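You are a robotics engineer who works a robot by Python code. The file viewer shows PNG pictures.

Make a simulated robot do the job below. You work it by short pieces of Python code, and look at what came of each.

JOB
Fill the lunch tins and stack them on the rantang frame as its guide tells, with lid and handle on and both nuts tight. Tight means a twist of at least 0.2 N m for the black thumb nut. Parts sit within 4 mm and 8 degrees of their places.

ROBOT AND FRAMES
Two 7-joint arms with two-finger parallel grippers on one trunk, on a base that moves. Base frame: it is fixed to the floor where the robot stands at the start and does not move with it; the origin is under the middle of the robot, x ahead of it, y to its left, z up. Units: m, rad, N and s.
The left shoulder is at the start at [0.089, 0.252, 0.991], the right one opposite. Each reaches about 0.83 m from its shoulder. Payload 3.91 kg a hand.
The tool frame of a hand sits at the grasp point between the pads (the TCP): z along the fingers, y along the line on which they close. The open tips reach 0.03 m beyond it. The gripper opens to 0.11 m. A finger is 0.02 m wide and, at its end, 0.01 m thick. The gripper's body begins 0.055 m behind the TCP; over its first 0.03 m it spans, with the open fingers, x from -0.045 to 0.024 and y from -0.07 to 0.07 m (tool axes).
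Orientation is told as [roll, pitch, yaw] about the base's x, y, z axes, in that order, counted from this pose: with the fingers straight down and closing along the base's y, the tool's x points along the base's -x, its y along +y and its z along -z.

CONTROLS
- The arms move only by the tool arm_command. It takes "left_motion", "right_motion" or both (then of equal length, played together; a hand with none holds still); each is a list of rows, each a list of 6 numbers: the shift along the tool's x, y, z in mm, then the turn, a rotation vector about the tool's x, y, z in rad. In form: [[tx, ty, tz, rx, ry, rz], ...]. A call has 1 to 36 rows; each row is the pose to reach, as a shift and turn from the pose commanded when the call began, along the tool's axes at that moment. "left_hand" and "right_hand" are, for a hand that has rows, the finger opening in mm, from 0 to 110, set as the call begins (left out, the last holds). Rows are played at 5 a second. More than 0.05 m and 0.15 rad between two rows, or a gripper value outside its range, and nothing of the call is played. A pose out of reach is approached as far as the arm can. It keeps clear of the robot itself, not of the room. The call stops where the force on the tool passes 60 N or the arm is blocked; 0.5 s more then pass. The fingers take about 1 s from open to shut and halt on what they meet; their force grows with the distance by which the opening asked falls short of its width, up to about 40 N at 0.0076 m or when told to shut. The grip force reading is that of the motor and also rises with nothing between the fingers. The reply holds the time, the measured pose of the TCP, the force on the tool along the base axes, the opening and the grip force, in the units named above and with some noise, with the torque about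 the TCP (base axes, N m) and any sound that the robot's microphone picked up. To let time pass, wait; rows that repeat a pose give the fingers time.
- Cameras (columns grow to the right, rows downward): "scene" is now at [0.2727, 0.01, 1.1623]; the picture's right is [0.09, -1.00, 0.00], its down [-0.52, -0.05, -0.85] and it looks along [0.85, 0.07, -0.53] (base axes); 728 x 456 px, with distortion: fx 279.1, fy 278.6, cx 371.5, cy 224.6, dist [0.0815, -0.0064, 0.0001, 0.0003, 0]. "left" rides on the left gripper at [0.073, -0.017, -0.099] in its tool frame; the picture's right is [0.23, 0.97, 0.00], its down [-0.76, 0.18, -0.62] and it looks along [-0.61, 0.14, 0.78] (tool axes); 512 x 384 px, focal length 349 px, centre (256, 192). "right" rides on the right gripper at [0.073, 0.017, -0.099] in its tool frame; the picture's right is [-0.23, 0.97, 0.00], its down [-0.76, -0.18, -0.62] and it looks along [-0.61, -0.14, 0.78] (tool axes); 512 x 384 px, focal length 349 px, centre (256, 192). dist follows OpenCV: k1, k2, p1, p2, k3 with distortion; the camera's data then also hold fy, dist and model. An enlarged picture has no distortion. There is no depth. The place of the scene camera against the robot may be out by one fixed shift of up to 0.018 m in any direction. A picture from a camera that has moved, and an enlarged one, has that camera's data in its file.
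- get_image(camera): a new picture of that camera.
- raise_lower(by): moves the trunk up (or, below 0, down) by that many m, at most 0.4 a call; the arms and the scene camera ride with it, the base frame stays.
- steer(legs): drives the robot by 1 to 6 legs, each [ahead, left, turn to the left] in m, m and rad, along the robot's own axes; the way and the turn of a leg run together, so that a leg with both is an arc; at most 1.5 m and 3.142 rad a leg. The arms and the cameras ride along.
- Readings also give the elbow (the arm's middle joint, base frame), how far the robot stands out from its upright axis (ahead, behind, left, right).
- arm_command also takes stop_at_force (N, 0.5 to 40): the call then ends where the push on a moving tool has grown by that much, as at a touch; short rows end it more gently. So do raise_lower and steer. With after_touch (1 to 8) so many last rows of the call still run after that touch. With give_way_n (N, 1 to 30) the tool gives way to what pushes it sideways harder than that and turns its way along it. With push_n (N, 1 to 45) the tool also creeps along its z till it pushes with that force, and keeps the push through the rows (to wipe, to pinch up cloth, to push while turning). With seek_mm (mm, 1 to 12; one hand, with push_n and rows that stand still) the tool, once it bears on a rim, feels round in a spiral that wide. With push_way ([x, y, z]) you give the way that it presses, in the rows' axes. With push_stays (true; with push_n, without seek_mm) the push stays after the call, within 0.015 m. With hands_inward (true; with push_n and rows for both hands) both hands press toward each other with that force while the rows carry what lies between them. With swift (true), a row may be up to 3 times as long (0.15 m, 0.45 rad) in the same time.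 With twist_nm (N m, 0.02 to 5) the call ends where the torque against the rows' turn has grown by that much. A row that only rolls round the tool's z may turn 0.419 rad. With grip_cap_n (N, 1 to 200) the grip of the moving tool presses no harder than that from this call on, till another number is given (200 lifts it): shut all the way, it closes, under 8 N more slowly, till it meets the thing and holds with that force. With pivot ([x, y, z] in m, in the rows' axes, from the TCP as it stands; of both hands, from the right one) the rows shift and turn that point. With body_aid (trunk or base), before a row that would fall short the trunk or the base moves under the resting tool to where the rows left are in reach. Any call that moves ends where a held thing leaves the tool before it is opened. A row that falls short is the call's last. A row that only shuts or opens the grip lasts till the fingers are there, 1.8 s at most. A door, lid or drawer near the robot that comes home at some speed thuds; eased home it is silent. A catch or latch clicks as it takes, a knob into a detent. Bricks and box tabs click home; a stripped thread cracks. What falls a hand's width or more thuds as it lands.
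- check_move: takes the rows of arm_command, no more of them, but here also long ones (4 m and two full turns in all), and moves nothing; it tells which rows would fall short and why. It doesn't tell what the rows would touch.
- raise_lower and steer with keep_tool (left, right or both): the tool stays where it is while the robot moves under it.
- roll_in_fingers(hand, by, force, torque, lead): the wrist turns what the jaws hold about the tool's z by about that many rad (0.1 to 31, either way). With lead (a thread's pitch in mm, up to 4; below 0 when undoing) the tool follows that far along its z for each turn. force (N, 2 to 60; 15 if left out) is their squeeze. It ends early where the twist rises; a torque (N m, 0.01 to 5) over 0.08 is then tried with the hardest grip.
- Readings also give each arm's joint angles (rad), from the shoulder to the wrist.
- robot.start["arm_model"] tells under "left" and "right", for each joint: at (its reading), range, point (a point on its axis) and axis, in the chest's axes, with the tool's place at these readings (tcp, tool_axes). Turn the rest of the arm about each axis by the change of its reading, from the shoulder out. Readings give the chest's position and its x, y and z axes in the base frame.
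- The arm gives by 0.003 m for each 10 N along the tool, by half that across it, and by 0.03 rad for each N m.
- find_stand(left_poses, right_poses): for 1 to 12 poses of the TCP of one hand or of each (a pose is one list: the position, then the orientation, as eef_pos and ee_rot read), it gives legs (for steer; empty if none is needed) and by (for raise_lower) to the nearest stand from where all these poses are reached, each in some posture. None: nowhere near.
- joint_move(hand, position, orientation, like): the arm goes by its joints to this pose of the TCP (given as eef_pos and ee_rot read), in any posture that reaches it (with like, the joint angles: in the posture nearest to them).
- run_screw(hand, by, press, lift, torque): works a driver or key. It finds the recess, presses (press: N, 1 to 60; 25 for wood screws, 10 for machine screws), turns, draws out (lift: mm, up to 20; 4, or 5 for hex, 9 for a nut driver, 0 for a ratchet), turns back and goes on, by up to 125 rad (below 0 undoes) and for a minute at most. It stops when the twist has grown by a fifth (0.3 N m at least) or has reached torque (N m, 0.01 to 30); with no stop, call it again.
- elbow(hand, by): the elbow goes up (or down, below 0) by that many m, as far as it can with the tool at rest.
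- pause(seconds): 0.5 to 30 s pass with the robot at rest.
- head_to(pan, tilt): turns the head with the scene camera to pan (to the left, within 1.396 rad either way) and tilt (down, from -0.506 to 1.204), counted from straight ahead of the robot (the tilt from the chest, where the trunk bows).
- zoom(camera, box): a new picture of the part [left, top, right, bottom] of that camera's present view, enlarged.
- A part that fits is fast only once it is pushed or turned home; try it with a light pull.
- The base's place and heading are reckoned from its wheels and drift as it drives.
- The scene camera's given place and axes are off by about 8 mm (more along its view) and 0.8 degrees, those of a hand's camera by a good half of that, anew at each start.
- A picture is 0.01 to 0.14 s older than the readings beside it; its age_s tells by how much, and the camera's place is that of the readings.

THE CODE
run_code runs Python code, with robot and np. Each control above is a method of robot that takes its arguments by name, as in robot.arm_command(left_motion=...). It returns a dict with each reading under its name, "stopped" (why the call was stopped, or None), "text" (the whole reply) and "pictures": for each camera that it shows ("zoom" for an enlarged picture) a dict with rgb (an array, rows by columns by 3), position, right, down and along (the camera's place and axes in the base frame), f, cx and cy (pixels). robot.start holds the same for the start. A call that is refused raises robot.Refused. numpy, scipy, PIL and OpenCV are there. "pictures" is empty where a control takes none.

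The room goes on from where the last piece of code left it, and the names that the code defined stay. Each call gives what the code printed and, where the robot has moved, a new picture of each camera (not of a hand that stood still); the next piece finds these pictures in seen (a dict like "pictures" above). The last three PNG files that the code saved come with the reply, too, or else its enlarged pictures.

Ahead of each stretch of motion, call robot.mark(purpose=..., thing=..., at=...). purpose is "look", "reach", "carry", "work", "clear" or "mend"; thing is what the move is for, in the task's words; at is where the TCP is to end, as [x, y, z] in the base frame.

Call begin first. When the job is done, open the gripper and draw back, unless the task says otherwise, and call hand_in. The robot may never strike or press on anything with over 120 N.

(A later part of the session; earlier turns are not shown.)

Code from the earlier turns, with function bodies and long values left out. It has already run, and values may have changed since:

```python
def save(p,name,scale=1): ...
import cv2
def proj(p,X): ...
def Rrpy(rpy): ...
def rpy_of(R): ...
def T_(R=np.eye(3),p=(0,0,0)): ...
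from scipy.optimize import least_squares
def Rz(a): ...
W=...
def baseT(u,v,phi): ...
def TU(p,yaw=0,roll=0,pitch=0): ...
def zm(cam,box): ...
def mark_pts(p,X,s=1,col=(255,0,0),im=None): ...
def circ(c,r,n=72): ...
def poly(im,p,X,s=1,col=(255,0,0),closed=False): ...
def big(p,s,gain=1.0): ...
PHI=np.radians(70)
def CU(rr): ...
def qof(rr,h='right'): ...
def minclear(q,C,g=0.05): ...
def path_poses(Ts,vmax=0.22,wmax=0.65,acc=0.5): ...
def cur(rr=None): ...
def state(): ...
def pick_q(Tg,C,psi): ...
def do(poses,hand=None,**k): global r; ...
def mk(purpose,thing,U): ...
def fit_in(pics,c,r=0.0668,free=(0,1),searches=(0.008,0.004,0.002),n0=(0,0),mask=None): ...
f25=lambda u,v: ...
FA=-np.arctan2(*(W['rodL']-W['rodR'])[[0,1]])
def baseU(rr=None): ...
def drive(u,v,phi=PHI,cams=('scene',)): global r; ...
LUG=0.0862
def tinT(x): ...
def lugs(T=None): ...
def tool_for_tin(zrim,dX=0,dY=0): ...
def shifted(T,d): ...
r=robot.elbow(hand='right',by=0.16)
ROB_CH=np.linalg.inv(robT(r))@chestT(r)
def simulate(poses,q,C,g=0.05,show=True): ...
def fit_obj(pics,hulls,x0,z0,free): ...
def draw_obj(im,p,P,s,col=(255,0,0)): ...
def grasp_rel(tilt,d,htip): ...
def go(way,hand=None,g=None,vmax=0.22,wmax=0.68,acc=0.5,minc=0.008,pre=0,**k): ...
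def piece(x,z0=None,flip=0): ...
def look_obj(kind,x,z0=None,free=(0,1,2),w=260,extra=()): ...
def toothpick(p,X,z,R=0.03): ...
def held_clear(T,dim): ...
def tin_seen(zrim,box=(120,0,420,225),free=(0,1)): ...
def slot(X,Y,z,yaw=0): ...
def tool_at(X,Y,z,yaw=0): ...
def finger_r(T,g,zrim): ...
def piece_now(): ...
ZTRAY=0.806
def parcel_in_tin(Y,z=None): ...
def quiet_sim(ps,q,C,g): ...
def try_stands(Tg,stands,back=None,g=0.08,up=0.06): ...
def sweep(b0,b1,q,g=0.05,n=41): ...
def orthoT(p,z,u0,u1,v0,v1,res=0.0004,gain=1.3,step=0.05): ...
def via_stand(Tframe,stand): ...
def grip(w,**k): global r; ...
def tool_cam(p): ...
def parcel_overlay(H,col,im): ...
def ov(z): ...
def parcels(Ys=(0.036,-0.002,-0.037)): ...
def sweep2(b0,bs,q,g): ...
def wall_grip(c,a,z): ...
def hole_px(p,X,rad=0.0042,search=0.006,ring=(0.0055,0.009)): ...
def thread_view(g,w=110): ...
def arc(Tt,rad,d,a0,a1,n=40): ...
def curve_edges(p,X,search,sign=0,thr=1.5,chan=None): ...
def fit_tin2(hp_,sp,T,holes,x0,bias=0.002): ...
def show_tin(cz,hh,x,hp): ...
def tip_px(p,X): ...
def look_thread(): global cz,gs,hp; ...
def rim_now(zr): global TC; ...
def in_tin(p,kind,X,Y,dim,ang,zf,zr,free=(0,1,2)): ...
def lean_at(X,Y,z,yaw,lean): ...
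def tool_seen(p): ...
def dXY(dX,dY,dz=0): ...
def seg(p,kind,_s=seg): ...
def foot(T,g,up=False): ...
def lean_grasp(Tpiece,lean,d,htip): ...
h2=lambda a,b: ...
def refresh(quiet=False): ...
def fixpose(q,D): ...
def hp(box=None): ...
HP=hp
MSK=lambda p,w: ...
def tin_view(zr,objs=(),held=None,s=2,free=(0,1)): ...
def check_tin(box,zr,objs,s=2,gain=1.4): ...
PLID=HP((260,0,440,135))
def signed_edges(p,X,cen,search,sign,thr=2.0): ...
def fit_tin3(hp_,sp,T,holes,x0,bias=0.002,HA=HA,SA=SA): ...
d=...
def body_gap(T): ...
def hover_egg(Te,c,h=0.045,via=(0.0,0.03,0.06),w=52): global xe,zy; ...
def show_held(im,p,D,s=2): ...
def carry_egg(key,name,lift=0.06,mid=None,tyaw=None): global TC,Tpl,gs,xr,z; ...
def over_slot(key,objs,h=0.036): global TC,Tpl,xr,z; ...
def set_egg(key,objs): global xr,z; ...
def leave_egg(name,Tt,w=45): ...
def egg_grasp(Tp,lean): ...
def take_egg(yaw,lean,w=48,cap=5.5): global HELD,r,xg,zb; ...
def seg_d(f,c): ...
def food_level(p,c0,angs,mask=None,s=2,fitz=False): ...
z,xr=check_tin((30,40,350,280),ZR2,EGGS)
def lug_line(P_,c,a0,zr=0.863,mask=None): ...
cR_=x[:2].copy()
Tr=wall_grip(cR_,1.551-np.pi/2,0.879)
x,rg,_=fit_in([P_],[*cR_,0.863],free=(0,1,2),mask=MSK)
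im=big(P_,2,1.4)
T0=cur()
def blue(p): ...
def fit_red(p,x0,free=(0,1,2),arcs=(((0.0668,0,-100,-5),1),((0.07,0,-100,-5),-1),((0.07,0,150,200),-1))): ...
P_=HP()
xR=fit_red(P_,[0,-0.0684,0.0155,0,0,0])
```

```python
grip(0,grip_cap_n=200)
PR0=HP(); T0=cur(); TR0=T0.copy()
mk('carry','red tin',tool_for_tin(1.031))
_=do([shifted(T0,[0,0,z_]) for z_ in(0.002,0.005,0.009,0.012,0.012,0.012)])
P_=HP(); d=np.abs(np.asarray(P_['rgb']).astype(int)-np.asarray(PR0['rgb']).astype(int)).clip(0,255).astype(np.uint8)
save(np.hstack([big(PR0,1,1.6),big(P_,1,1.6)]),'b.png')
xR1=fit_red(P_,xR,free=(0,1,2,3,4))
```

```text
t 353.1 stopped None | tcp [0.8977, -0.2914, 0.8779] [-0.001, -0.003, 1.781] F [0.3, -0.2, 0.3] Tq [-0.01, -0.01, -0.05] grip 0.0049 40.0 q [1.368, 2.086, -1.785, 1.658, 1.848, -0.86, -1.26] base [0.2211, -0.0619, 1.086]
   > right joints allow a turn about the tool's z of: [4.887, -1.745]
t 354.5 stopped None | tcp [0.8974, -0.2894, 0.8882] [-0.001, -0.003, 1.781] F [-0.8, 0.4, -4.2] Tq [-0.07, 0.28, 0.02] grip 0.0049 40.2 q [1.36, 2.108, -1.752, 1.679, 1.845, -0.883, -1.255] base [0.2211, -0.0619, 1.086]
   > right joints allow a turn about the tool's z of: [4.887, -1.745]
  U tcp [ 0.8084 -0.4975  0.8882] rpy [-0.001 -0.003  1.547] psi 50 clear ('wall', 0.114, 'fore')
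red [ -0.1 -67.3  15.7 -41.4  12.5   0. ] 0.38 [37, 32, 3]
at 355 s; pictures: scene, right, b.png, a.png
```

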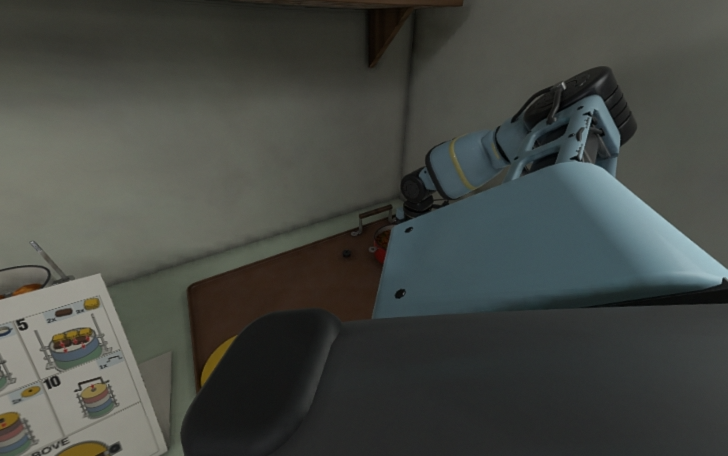

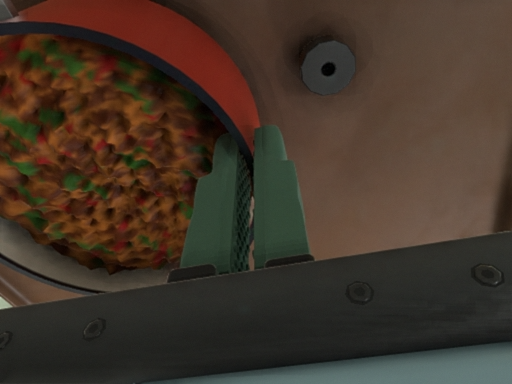

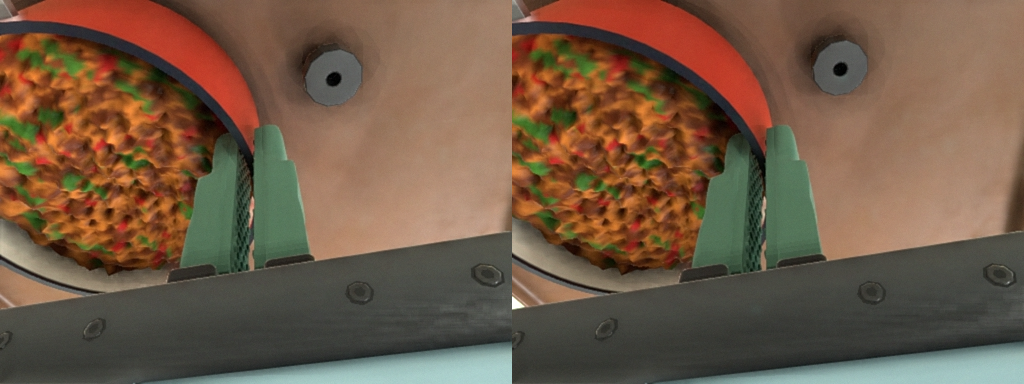

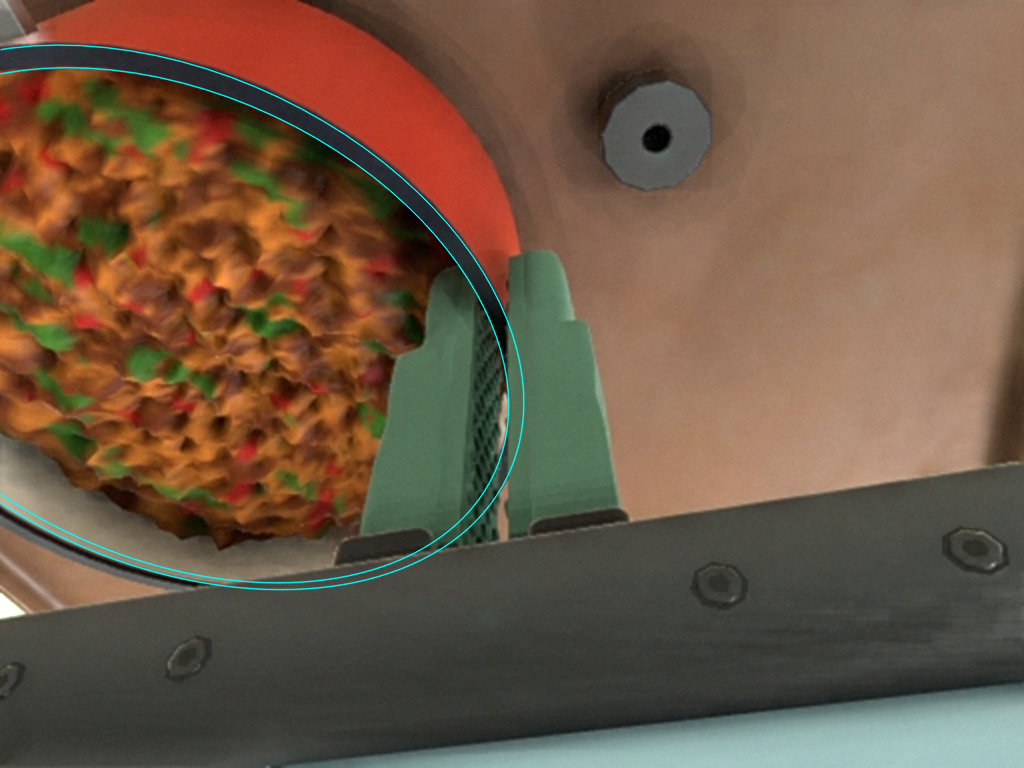

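```python
TIN=tinT(np.array([0.0,-0.0684,0.0150,0.003,0.0,0.0]))
TRt=TU((0.843,0.267,1.15),FA+np.pi/2); STF=(0.207,0.303,PHI)
T0=cur(); Tv=via_stand(TRt,STF)
way=[shifted(T0,[0,0,0.06]),Tv]
ps=path_poses([T0]+way,vmax=0.18,acc=0.3); q=simulate(ps,qof(r),CU(r),0.005); sweep(baseU(),STF,q,0.005)
_=go(way,g=0.005,vmax=0.18,acc=0.3)
P_=HP(); save(np.hstack([big(PR0,1,1.6),big(P_,1,1.6)]),'b.png')
```

```text
sim end q [ 1.24  2.34 -0.91  1.95  2.04 -1.51 -0.57] psi 72 worst ('shelf', 0.074, 'wrist', 11) joint margin 0.20
 sweep worst ('shelf', 0.02, 'wrist') [0.85  0.057 1.151] max base u 0.225 tool end [0.842 0.27  1.151]
 plan 12 rows, worst ('shelf', 0.074, 'wrist') psi 72 
t 357.4 stopped None | tcp [0.8458, -0.1858, 1.1499] [0.003, -0.002, 1.413] F [0.0, -0.5, -5.0] Tq [0.01, 0.26, 0.0] grip 0.0049 39.5 q [1.182, 2.379, -0.916, 1.944, 2.082, -1.463, -0.616] base [0.2211, -0.0619, 1.086]
   > right joints allow a turn about the tool's z of: [3.665, -2.443]
  U tcp [ 0.7822 -0.3847  1.1499] rpy [ 0.003 -0.002  1.179] psi 68 clear ('shelf', 0.075, 'wrist')
at 357 s; pictures: scene, right, b.png
```

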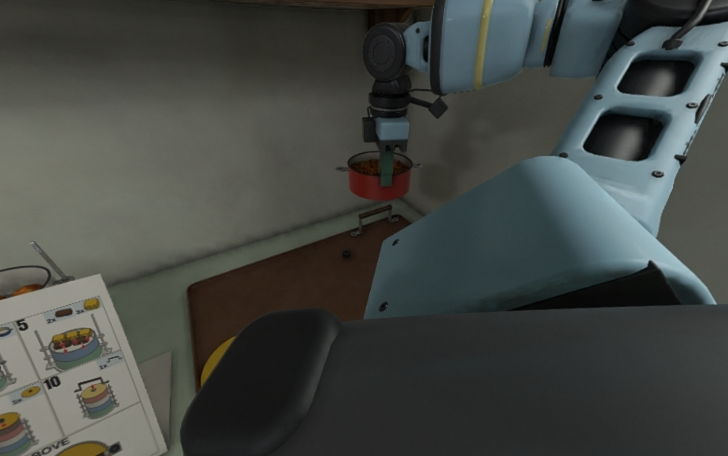

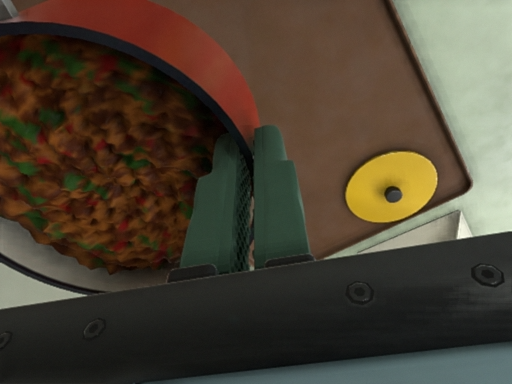

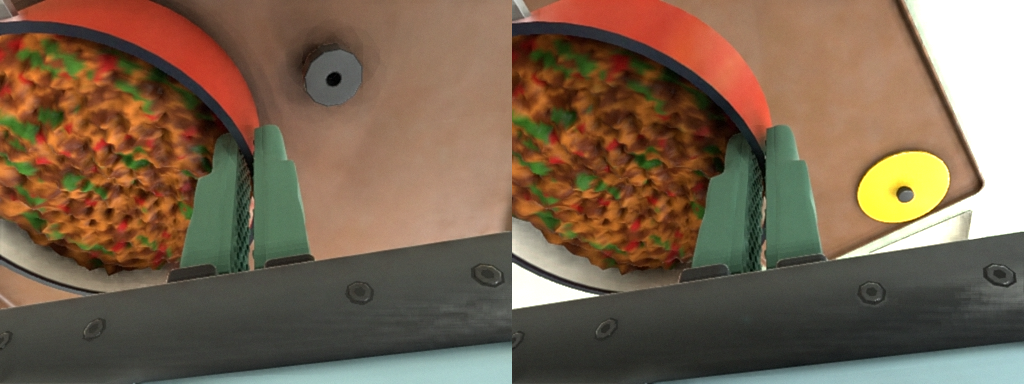

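```python
c,mu=sweep(baseU(),STF,qof(r),0.005)
if c>0.015: gs=drive(*STF)
cz=thread_view(gs['scene'],110); L=lugs(); holes=[hole_px(cz,X) for X in L]
im=big(cz,2,1.5); mark_pts(cz,L,2,im=im); mark_pts(cz,[W['rodL'],W['rodR']],2,im=im)
for h_ in holes: cv2.drawMarker(im,tuple(((h_+.5)*2-.5).round().astype(int)),(255,255,0),cv2.MARKER_TILTED_CROSS,10,1)
save(im,'a.png')
```

```text
sweep worst ('shelf', 0.019, 'wrist') [0.851 0.07  1.15 ] max base u 0.225 tool end [0.843 0.267 1.15 ]
leg [0.3678 0.2129 0.3694]
t 360.4 stopped None | tcp [0.7562, 0.4602, 1.1505] [0.002, 0.0, 1.781] F [0.3, -0.3, -5.2] Tq [-0.05, 0.31, 0.02] grip 0.0049 40.3 q [1.178, 2.377, -0.915, 1.944, 2.08, -1.464, -0.616] base [0.1311, 0.3495, 1.45]
scene S136 card matches 44
rms 0.47 n 44 bad []
('st', 32) [ 5.1 -7.2 69.8] +- [1.1 1.2 1.5]
  base [0.2102 0.302  1.2198]
  U tcp [0.844  0.2671 1.1505] rpy [0.002 0.    1.551] psi 68 clear ('shelf', 0.024, 'wrist')
at 360 s; pictures: scene, right, left, a.png
```

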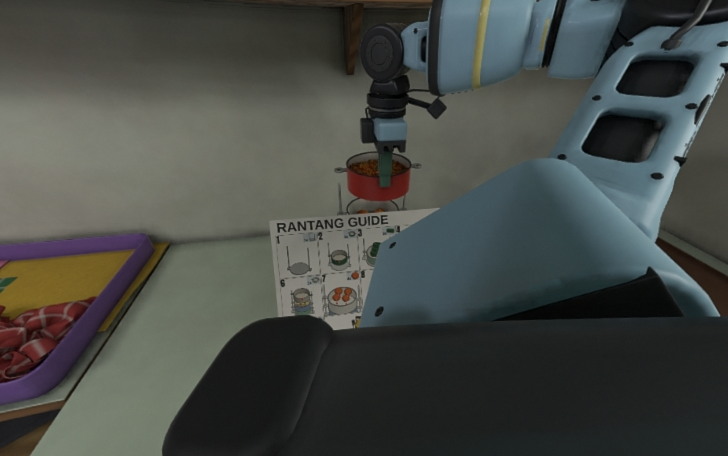

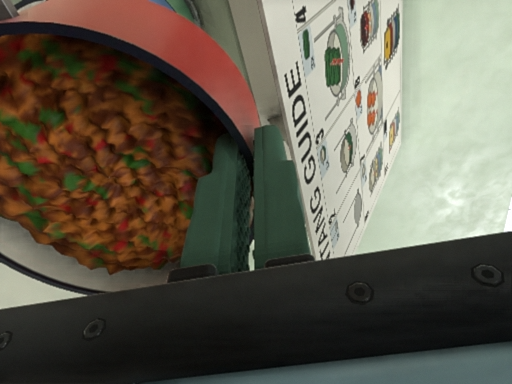

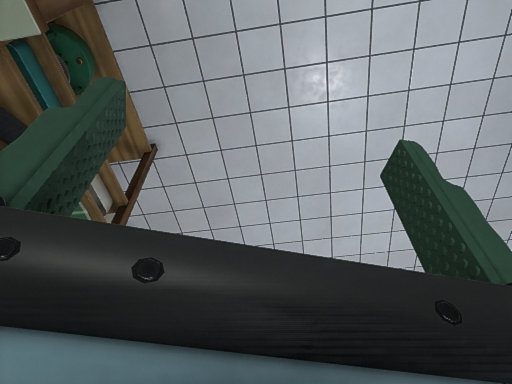

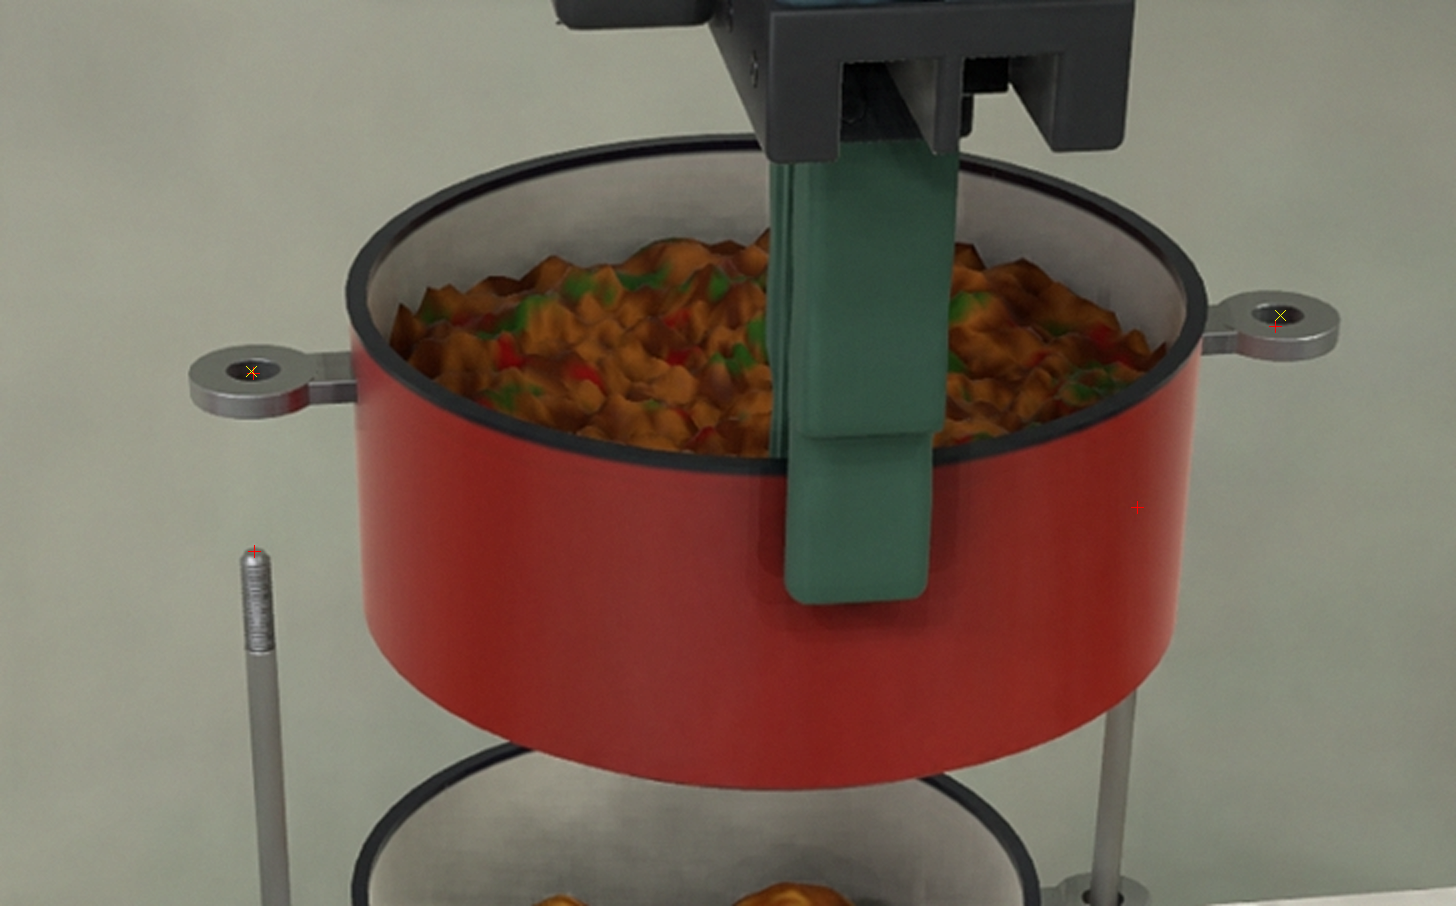

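```python
def fit_tin4(sp,T,holes,x0,arcs,bias=0.003):
    x=np.r_[x0[:7],0,0,0.003]
    for se in(0.003,0.0015,0.0008):
        Ts=shifted(T@tinT(x),x[7:10]); E=[(a,signed_edges(p_,arc(Ts,*a),Ts[:3,3],max(2,se*sp['f']/0.65),sg)) for p_,a,sg in arcs]
        def f(y):
            Ts=shifted(T@tinT(y),y[7:10]); o=[[(y[6]-0.0098)/0.0007],(y[:3]-x0[:3])/0.0005,y[3:5]/0.02,y[7:10]/bias]
            for a,ed in E:
                if not ed: continue
                w=proj(sp,arc(Ts,*a)); e=np.array([(w[i]-q)@n for i,q,n in ed])/0.6; o.append(e/np.sqrt(1+e**2/4)*np.sqrt(4/len(ed)))
            L=np.array([(Ts@[s*LUG,0,-y[6],1])[:3] for s in(1,-1)]); o.append((proj(sp,L)-np.array(holes)).ravel()/0.5)
            return np.concatenate(o)
        s=least_squares(f,x,x_scale=0.001); x=s.x
    sd=np.sqrt(np.diag(np.linalg.inv(s.jac.T@s.jac))); print('tin',(x*1000).round(1),'\n  sd',(sd*1000).round(1),'cost',round(s.cost,1),[len(e[1]) for e in E]); return x
holes=[np.array(h2(1277,315)),np.array(h2(253,370))]; cb=blue(cz)
arcs=[(cz,(0.07,0,15,55),1),(cz,(0.07,0,110,175),1),(cb,(0.0668,0,205,255),1),(cb,(0.0668,0,295,335),1),(cz,(0.07,0,-10,10),1),(cz,(0.07,0,175,190),1)]
xT=fit_tin4(cz,cur(),holes,np.array([0,-0.0684,0.015,0.003,0,0,0.0098]),arcs)
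show_tin(cz,HP(),xT,holes)
```

```text
tin [ -0.  -68.3  14.9  -3.8   4.9  -9.1  10.2  -2.7   0.4   2.9] 
  sd [0.5 0.5 0.5 1.7 1.3 4.1 0.1 0.8 0.5 0.6] cost 12.2 [37, 40, 40, 36, 39, 40]
at 360 s; pictures: a.png, b.png
```

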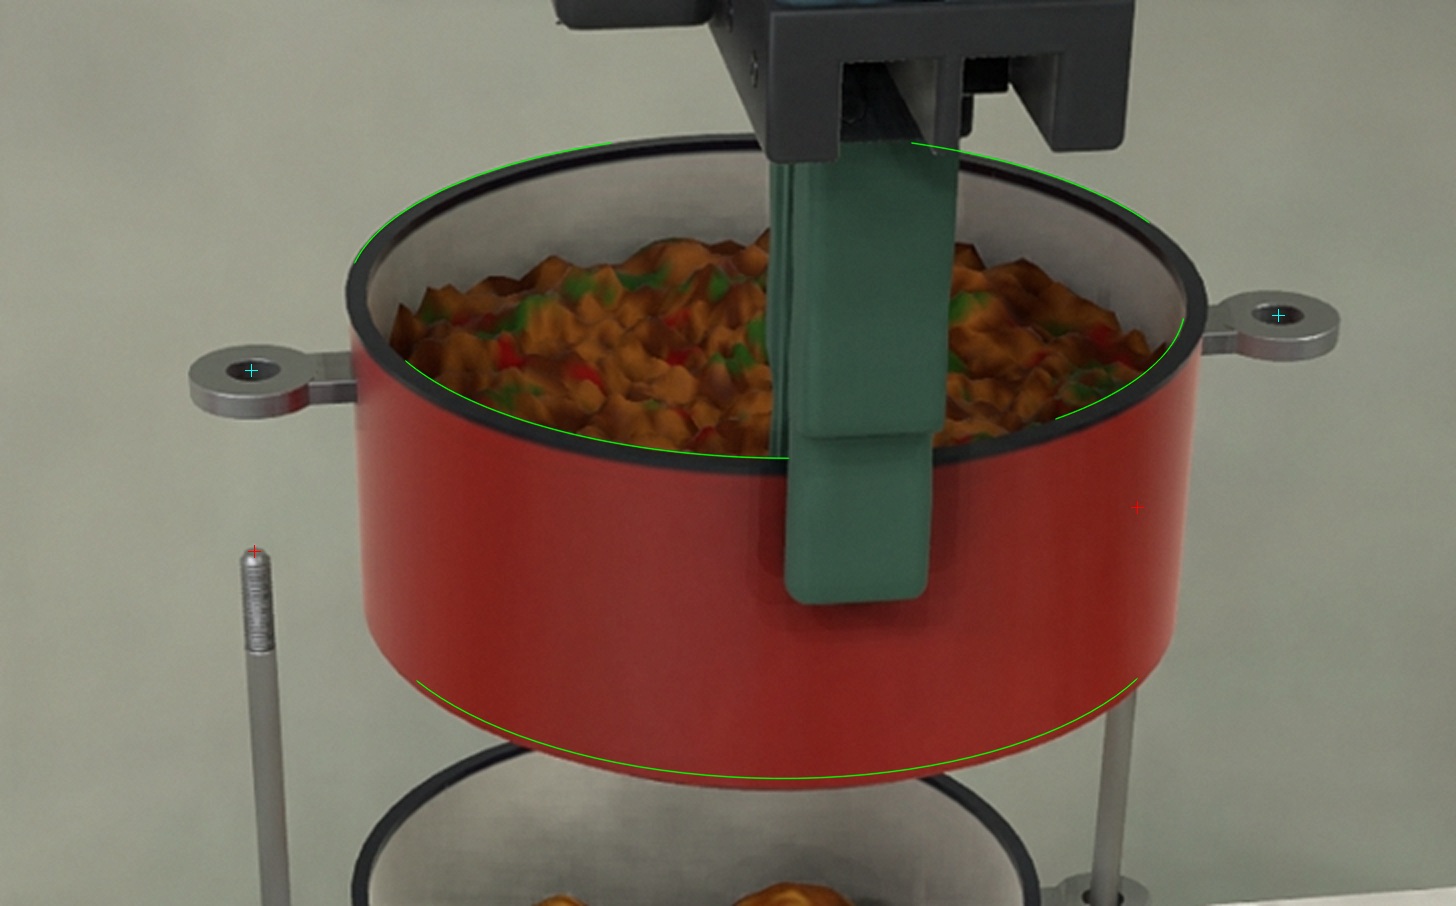

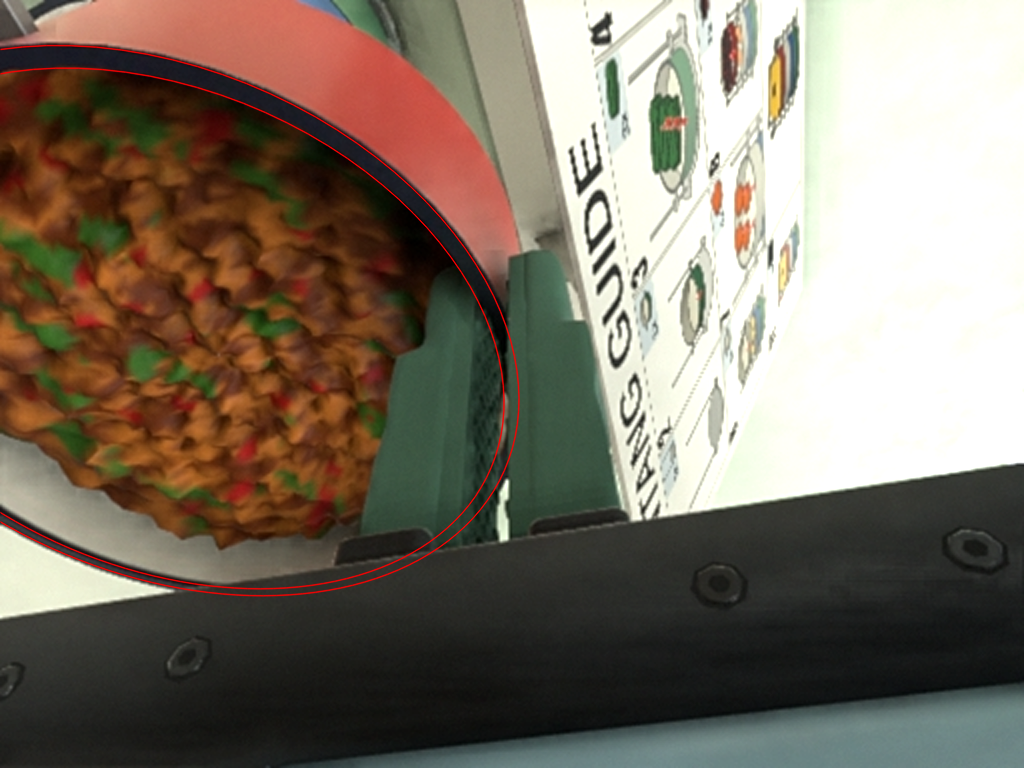

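```python
TIN=tinT(np.array([0.0,-0.0684,0.0149,-0.004,0.004,-0.006])); LD=0.010
Th=tool_for_tin(1.0567+0.008+LD,dX=0.0003); print(Th[:3,3],rpy_of(Th[:3,:3]))
T0=cur()
way=[shifted(Th,[-0.024,0,0.036]),shifted(Th,[-0.002,0,0.016]),Th]
ps=path_poses([T0]+way,vmax=0.11,acc=0.3)
for T in ps:
    Tt=T@TIN; L=lugs(T); print(T[:3,3].round(3),'tin bottom %.3f'%(Tt[2,3]-0.058),'wall-rod gap %.4f %.4f'%tuple(np.linalg.norm(Tt[:2,3]-W[k][:2])-0.07-0.003 for k in('rodL','rodR')),'front-guide %.3f'%(Tt[0,3]-0.07-0.831))
_=go(way,vmax=0.11,acc=0.3,g=0.005)
look_thread()
```

```text
[0.9172 0.2664 1.0893] [-0.004  -0.004   1.5393]
[0.849 0.267 1.149] tin bottom 1.076 wall-rod gap 0.0376 0.0364 front-guide 0.016
[0.863 0.267 1.143] tin bottom 1.070 wall-rod gap 0.0297 0.0280 front-guide 0.030
[0.881 0.266 1.133] tin bottom 1.061 wall-rod gap 0.0215 0.0195 front-guide 0.048
[0.898 0.266 1.122] tin bottom 1.050 wall-rod gap 0.0161 0.0146 front-guide 0.065
[0.913 0.266 1.109] tin bottom 1.037 wall-rod gap 0.0137 0.0129 front-guide 0.081
[0.917 0.266 1.094] tin bottom 1.022 wall-rod gap 0.0135 0.0129 front-guide 0.084
[0.917 0.266 1.089] tin bottom 1.017 wall-rod gap 0.0135 0.0129 front-guide 0.085
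 plan 7 rows, worst ('shelf', 0.019, 'wrist') psi 72 
t 362.1 stopped None | tcp [0.8277, 0.476, 1.0894] [-0.003, 0.0, 1.774] F [0.1, 0.4, -4.1] Tq [-0.08, 0.34, 0.01] grip 0.0049 39.9 q [1.134, 2.192, -1.031, 1.717, 1.977, -1.37, -0.716] base [0.131, 0.3496, 1.45]
   > right joints allow a turn about the tool's z of: [4.189, -2.269]
  U tcp [0.9173 0.2662 1.0894] rpy [-0.003  0.     1.544] psi 66 clear ('shelf', 0.038, 'fore')
scene S137 card matches 44
rms 0.44 n 88 bad []
('st', 32) [ 5.1 -7.1 69.6] +- [0.8 0.8 1.1]
  base [0.2101 0.3022 1.2196]
rodR hole - rod, at model height: [ 3.1 -1.5  8.4] | at rod depth: [ 0.  -0.5  9.9] | model [ 0.4 -0.3  8.4]
rodL hole - rod, at model height: [ 3.  -0.   7.8] | at rod depth: [0.  0.1 9.2] | model [-0.3 -0.4  7.8]
spacing px holes 494.3 model 491.9
at 362 s; pictures: scene, right, a.png
```

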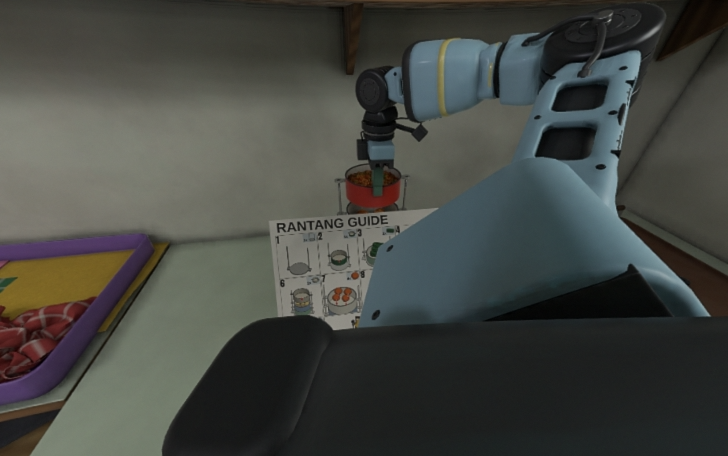

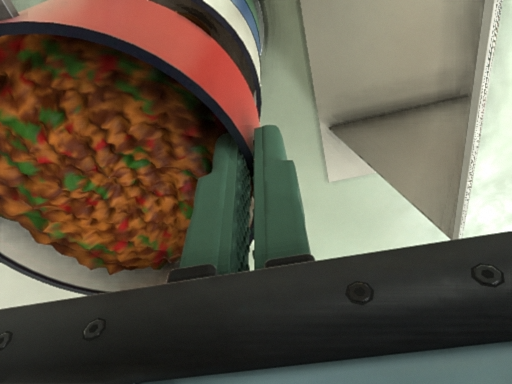

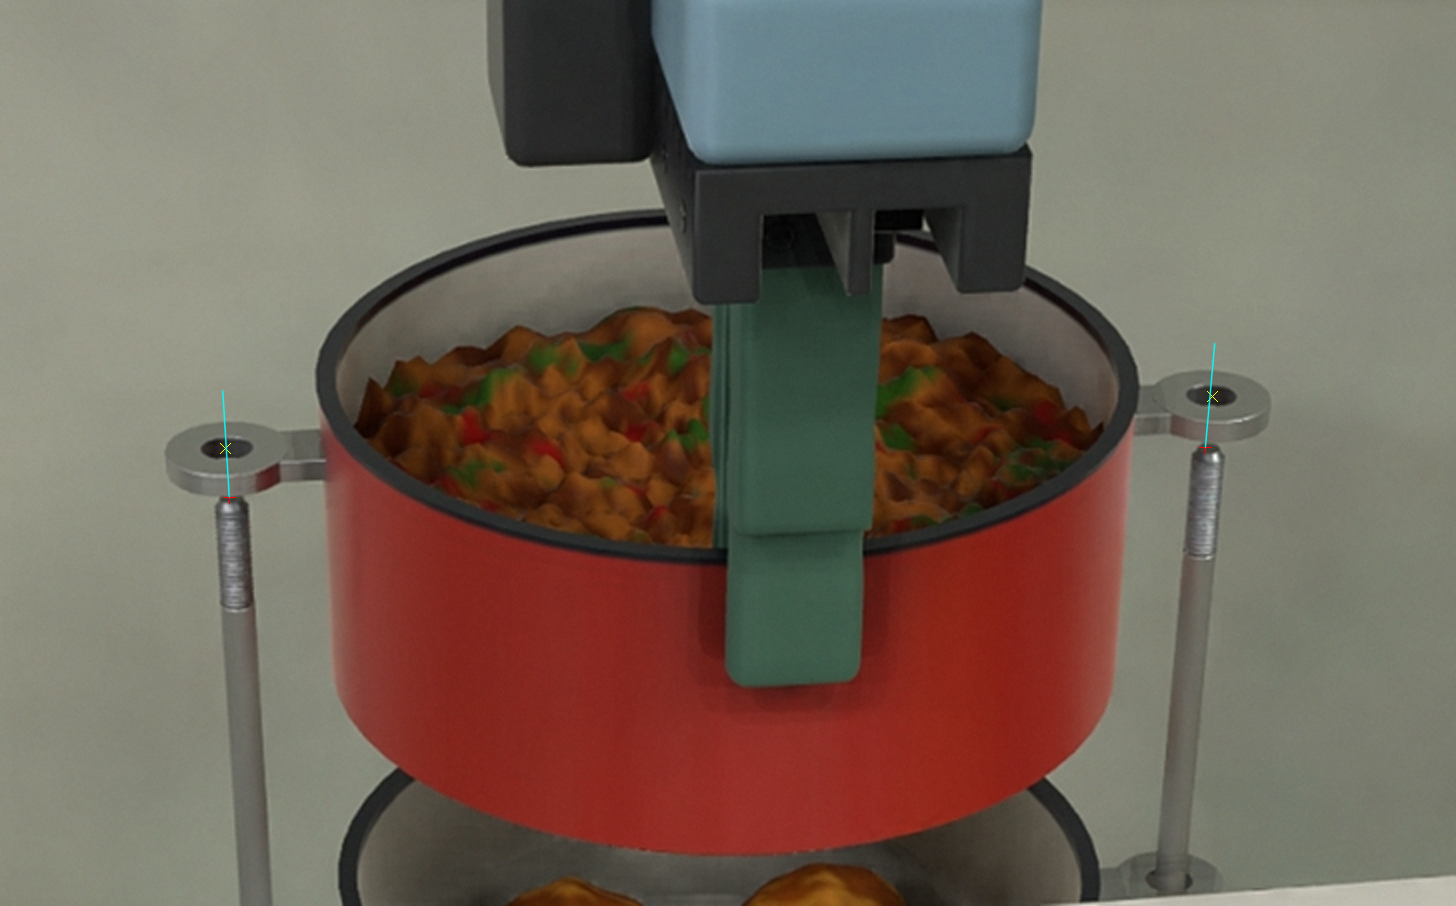

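```python
T0=cur()
_=do([shifted(T0,dXY(0.0001,0.0003,-z_)) for z_ in (0.003,0.007,0.012,0.017,0.022,0.027,0.032,0.037,0.041,0.044,0.047,0.049)],stop_at_force=4)
cz=thread_view(gs['scene'],100); save(big(cz,2,1.5),'a.png')
```

```text
t 365.1 stopped stopped in row 12 (right hand): the force on the tool changed by as much as was asked; the commanded pose now lies on the row's line, as far along as the tool got | tcp [0.8283, 0.4758, 1.0455] [-0.005, 0.0, 1.774] F [-0.5, -0.4, -2.2] Tq [-0.03, 0.17, -0.01] grip 0.0049 39.6 q [1.143, 2.159, -1.14, 1.747, 1.936, -1.26, -0.698] base [0.131, 0.3497, 1.45]
   > right joints allow a turn about the tool's z of: [4.189, -2.269]
   > stopped in row 12 (right hand): the force on the tool changed by as much as was asked; the commanded pose now lies on the row's line, as far along as the tool got
  U tcp [0.9178 0.2658 1.0455] rpy [-0.005  0.     1.544] psi 63 clear ('guide', 0.048, 'hand')
at 365 s; pictures: scene, right, a.png
```

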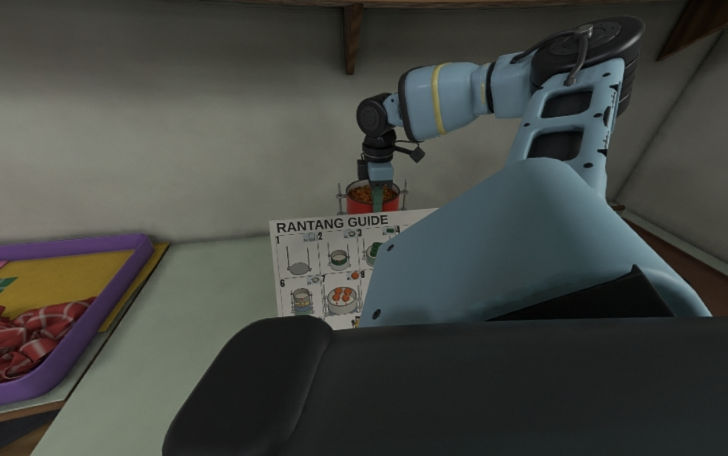

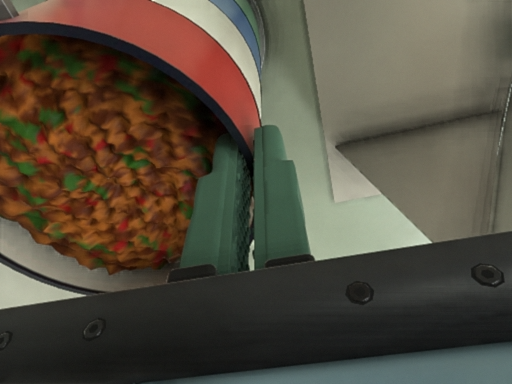

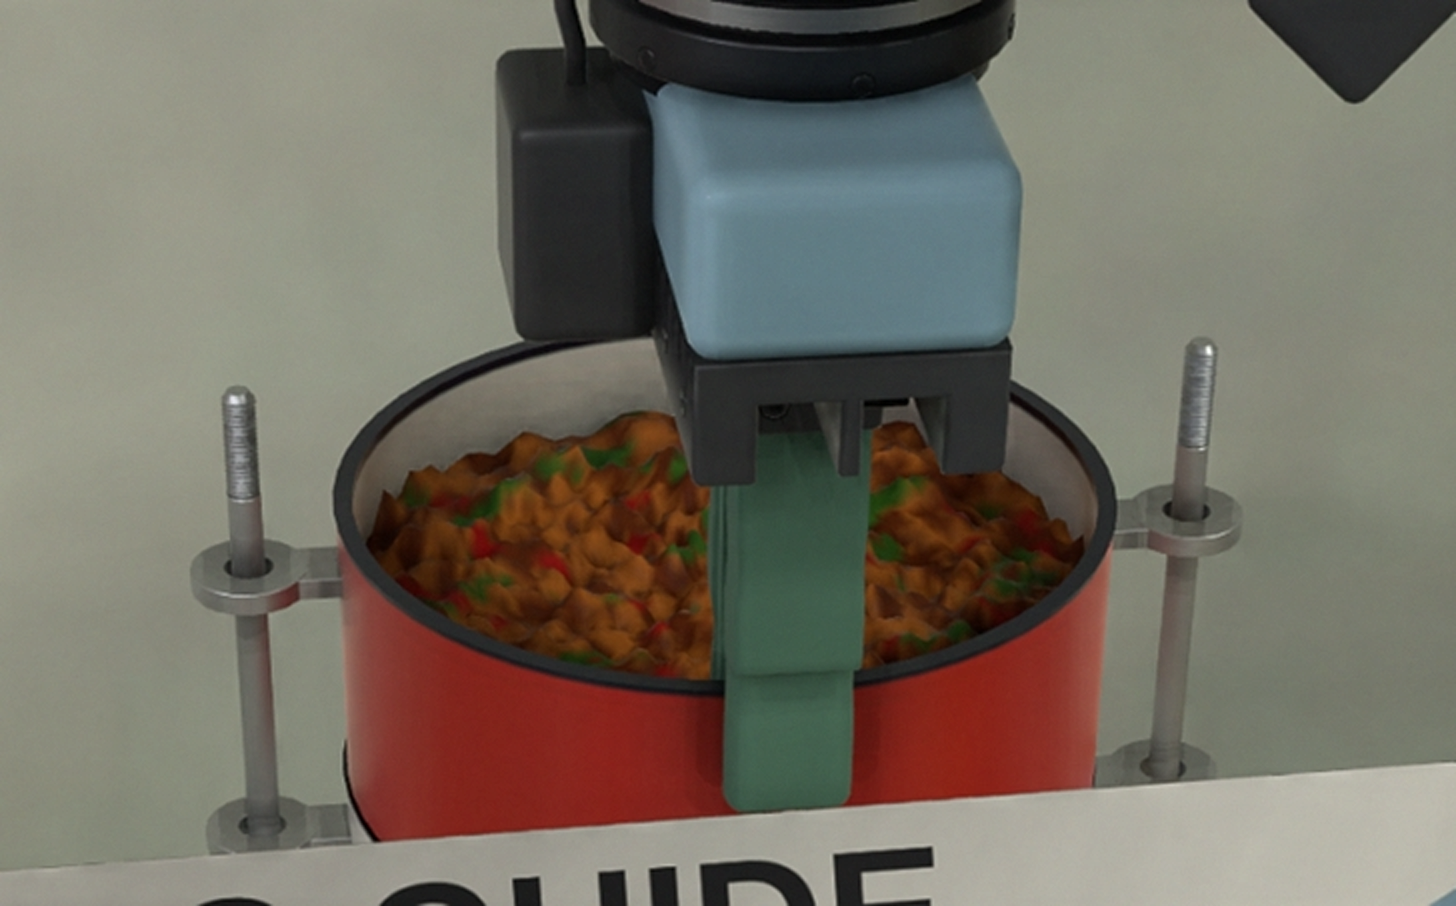

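```python
z=zm('right',(130,0,300,128)); save(big(z,1,1.3),'a.png')
im=big(PLID,2,1.2); save(im,'b.png')
print(PLID['position'])
```

```text
[ 0.8125 -0.2118  1.2509]
at 365 s; pictures: a.png, b.png
```

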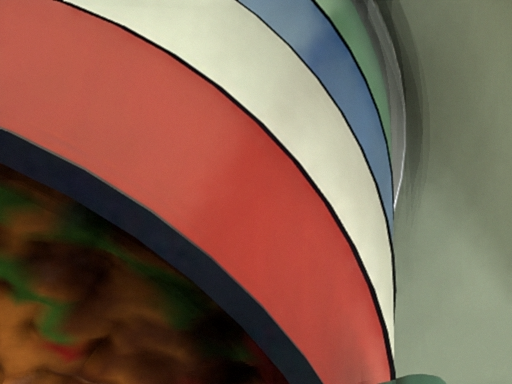

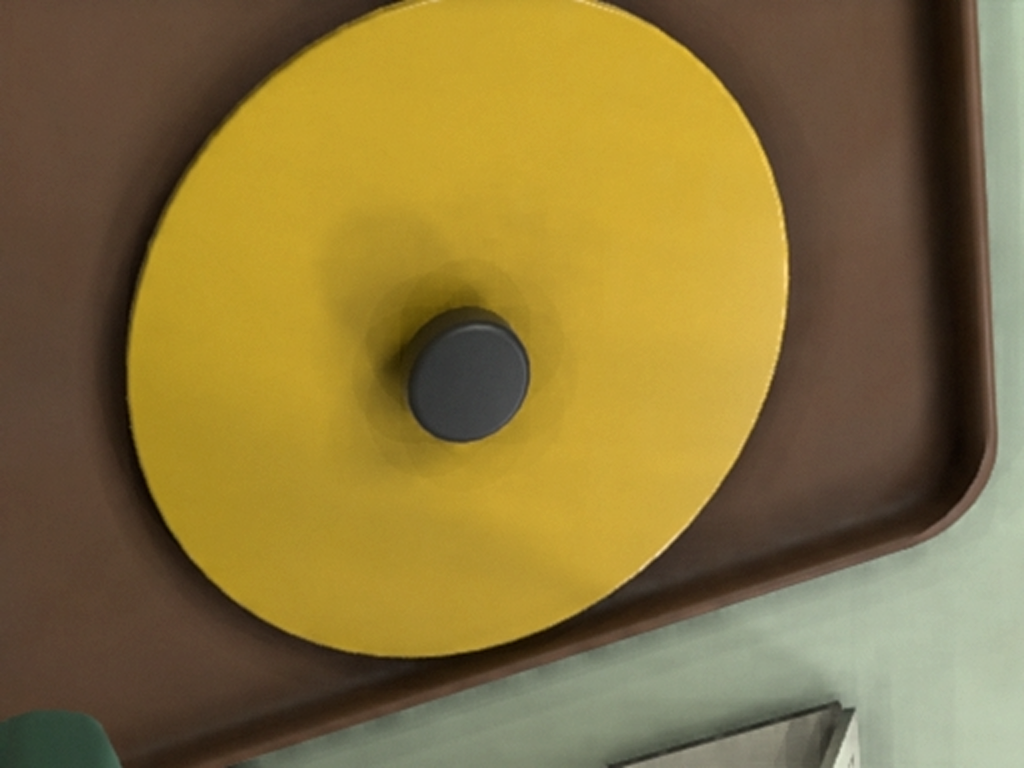

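```python
ZR3=1.0307
def lid_grasp(Tl,lean): return Tl@T_(p=(0,0,0.022))@T_(Rrpy([0,-lean,0]))@T_(p=(0,0,-0.024))
C=baseT(0.207,0.303,PHI)@ROB_CH
for yaw in(0,30):
  for lean in(0,12,20):
    out=[]
    for P in((0.89,0.262,1.074),(0.93,0.263,1.07),(0.9855,0.265,1.06),(0.9855,0.265,1.028)):
        T=lid_grasp(T_(Rz(np.radians(yaw)),P),np.radians(lean)); out.append([minclear(pick_q(T,C,psi),C,0.025)[:2] for psi in(45,60)])
    print(yaw,lean,T[:3,3].round(3),out)
```

```text
0 0 [0.986 0.265 1.074] [[('shelf', 0.023), ('shelf', 0.028)], [('shelf', 0.0), ('shelf', 0.011)], [('shelf', -0.001), ('shelf', 0.012)], [('shelf', 0.025), ('shelf', 0.039)]]
0 12 [0.981 0.265 1.073] [[('shelf', 0.052), ('shelf', 0.052)], [('shelf', 0.028), ('shelf', 0.035)], [('shelf', 0.005), ('shelf', 0.018)], [('shelf', 0.028), ('shelf', 0.042)]]
Traceback (most recent call last):
  File "code34", line 16, in minclear
    c=clearance('right',q,C,g); k=min(c,key=lambda k:c[k][0]); return (k,)+c[k]
  File "code18", line 67, in clearance
    T,sp=link_spheres(h,q,C); hp,hr=hand_pts(h,g)
         ~~~~~~~~~~~~^^^^^^^
  File "code16", line 3, in link_spheres
    m=MOD[h]; T,Ts=fk(h,q,C); out=[]
                   ~~^^^^^^^
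  File "code15", line 18, in fk
    R=rodr(m['ax'][i],q[i]-m['q0'][i]); T=T@T_(R,m['pt'][i]-R@m['pt'][i]); Ts.append(T)
                      ~^^^
TypeError: 'NoneType' object is not subscriptable
at 365 s; pictures: none, as the robot has not moved
```

```python
T0=cur(); Tt=TU((0.912,0.262,1.082),np.radians(75))
mk('clear','red tin',Tt)
_=go([shifted(T0,[0,0,0.024]),Tt],hand=16,pre=2,g=0.016)
def lid_grasp(Tl,lean=0): return Tl@T_(p=(0,0,0.022))@T_(Rrpy([0,-lean,0]))@T_(p=(0,0,-0.024))
Tl=lid_grasp(T_(Rz(np.radians(40)),(0.754,-0.045,ZTRAY)))
try_stands(Tl,[(0.1,50),(0.15,45),(0.2,45),(0.25,40),(0.3,35)],g=0.04)
for v,phi in((0.1,50),(0.15,45),(0.2,45),(0.25,40)): sweep(baseU(),(0.205,v,np.radians(phi)),qof(r),0.016)
```

```text
plan 7 rows, worst ('shelf', 0.047, 'fore') psi 68 
t 367.2 stopped None | tcp [0.8243, 0.4709, 1.0823] [0.002, -0.003, 1.531] F [0.5, 0.7, 0.0] Tq [0.0, -0.03, 0.02] grip 0.0159 0.0 q [1.115, 2.215, -1.061, 1.742, 2.0, -1.326, -0.485] base [0.131, 0.3497, 1.45]
   > right joints allow a turn about the tool's z of: [4.014, -2.618]
  U tcp [0.9128 0.2619 1.0823] rpy [ 0.002 -0.003  1.301] psi 64 clear ('shelf', 0.043, 'fore')
0.1 50 rows 10 psi 54 -> 71 True margin 0.23 0.23 clear 0.063 q4 2.17 from [ 0.86 -0.18]
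0.15 45 rows 10 psi 55 -> 71 True margin 0.28 0.28 clear 0.063 q4 2.12 from [ 0.83 -0.18]
0.2 45 rows 9 psi 49 -> 71 True margin 0.33 0.33 clear 0.063 q4 2.08 from [ 0.83 -0.13]
0.25 40 rows 9 psi 51 -> 70 True margin 0.35 0.37 clear 0.063 q4 2.00 from [ 0.8  -0.14]
0.3 35 rows 9 psi 53 -> 69 True margin 0.36 0.38 clear 0.063 q4 1.90 from [ 0.77 -0.13]
 sweep worst ('rodR', 0.041, 'hand') [0.915 0.183 1.081] max base u 0.217 tool end [ 0.853 -0.179  1.081]
 sweep worst ('shelf', 0.043, 'fore') [0.915 0.261 1.081] max base u 0.216 tool end [ 0.827 -0.184  1.081]
 sweep worst ('guide', 0.039, 'hand') [0.892 0.058 1.081] max base u 0.213 tool end [ 0.827 -0.134  1.081]
 sweep worst ('guide', 0.029, 'hand') [0.881 0.054 1.081] max base u 0.211 tool end [ 0.795 -0.137  1.081]
at 367 s; pictures: scene, right
```

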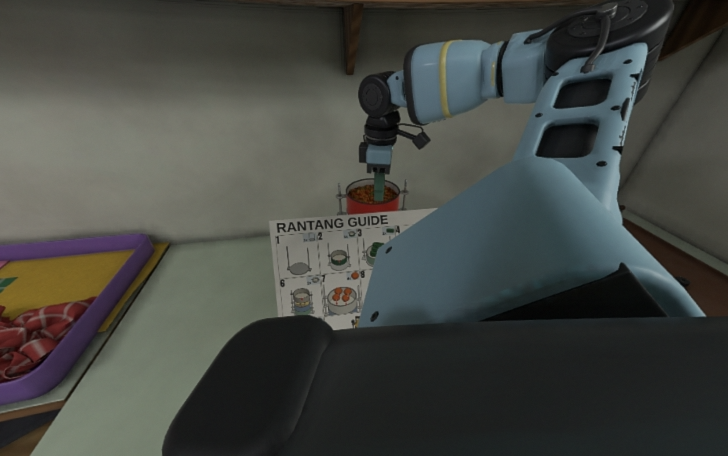

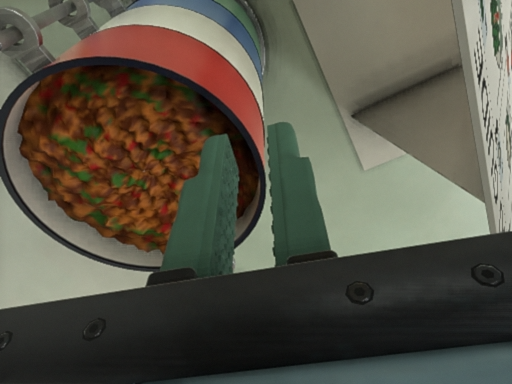

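```python
state()
```

```text
  U tcp [0.9128 0.2619 1.0823] rpy [ 0.002 -0.003  1.301] psi 64 clear ('shelf', 0.043, 'fore')
at 367 s; pictures: none, as the robot has not moved
```

```python
im=big(PLID,2,1.2); poly(im,PLID,circ((0.754,-0.045,0.809),0.07),2,(255,0,0)); save(im,'a.png')
print(PLID['position'],PLID['along'],PLID['f'])
ps=robot.get_image(camera='scene')['pictures']['scene']; save(ps,'b.png',2)
for yaw in (30,45,60):
    Tg=TU((0.754,-0.045,0.85),np.radians(yaw))
    print('yaw',yaw); try_stands(Tg,[(0.303,70),(0.25,55),(0.2,45),(0.2,55),(0.15,45),(0.15,60)],g=0.04)
```

```text
[ 0.8125 -0.2118  1.2509] [ 0.1915  0.5868 -0.7867] 992.4
yaw 30
0.303 70 fails
0.25 55 rows 10 psi 40 -> 68 True margin 0.09 0.09 clear 0.029 q4 2.01 from [0.88 0.03]
0.2 45 rows 9 psi 49 -> 70 True margin 0.32 0.33 clear 0.060 q4 2.08 from [ 0.83 -0.13]
0.2 55 rows 10 psi 41 -> 70 True margin 0.15 0.15 clear 0.060 q4 2.10 from [ 0.88 -0.02]
0.15 45 rows 10 psi 54 -> 70 True margin 0.28 0.28 clear 0.060 q4 2.12 from [ 0.83 -0.18]
0.15 60 rows 10 psi 41 -> 70 True margin 0.11 0.11 clear 0.060 q4 2.16 from [ 0.9  -0.01]
yaw 45
0.303 70 fails
0.25 55 rows 10 psi 42 -> 67 True margin 0.09 0.09 clear 0.029 q4 2.01 from [0.88 0.03]
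0.2 45 rows 9 psi 50 -> 71 True margin 0.33 0.33 clear 0.066 q4 2.08 from [ 0.83 -0.13]
0.2 55 rows 9 psi 42 -> 69 True margin 0.16 0.15 clear 0.066 q4 2.10 from [ 0.88 -0.02]
0.15 45 rows 10 psi 55 -> 70 True margin 0.29 0.29 clear 0.066 q4 2.12 from [ 0.83 -0.18]
0.15 60 rows 10 psi 42 -> 70 True margin 0.11 0.11 clear 0.063 q4 2.16 from [ 0.9  -0.01]
yaw 60
0.303 70 fails
0.25 55 rows 10 psi 44 -> 67 True margin 0.10 0.09 clear 0.030 q4 2.01 from [0.88 0.03]
0.2 45 rows 9 psi 51 -> 71 True margin 0.33 0.33 clear 0.071 q4 2.08 from [ 0.83 -0.13]
0.2 55 rows 9 psi 44 -> 69 True margin 0.16 0.16 clear 0.071 q4 2.10 from [ 0.88 -0.02]
0.15 45 rows 10 psi 55 -> 71 True margin 0.29 0.29 clear 0.071 q4 2.12 from [ 0.83 -0.18]
0.15 60 rows 10 psi 44 -> 69 True margin 0.12 0.11 clear 0.062 q4 2.16 from [ 0.9  -0.01]
at 367 s; pictures: a.png, b.png
```

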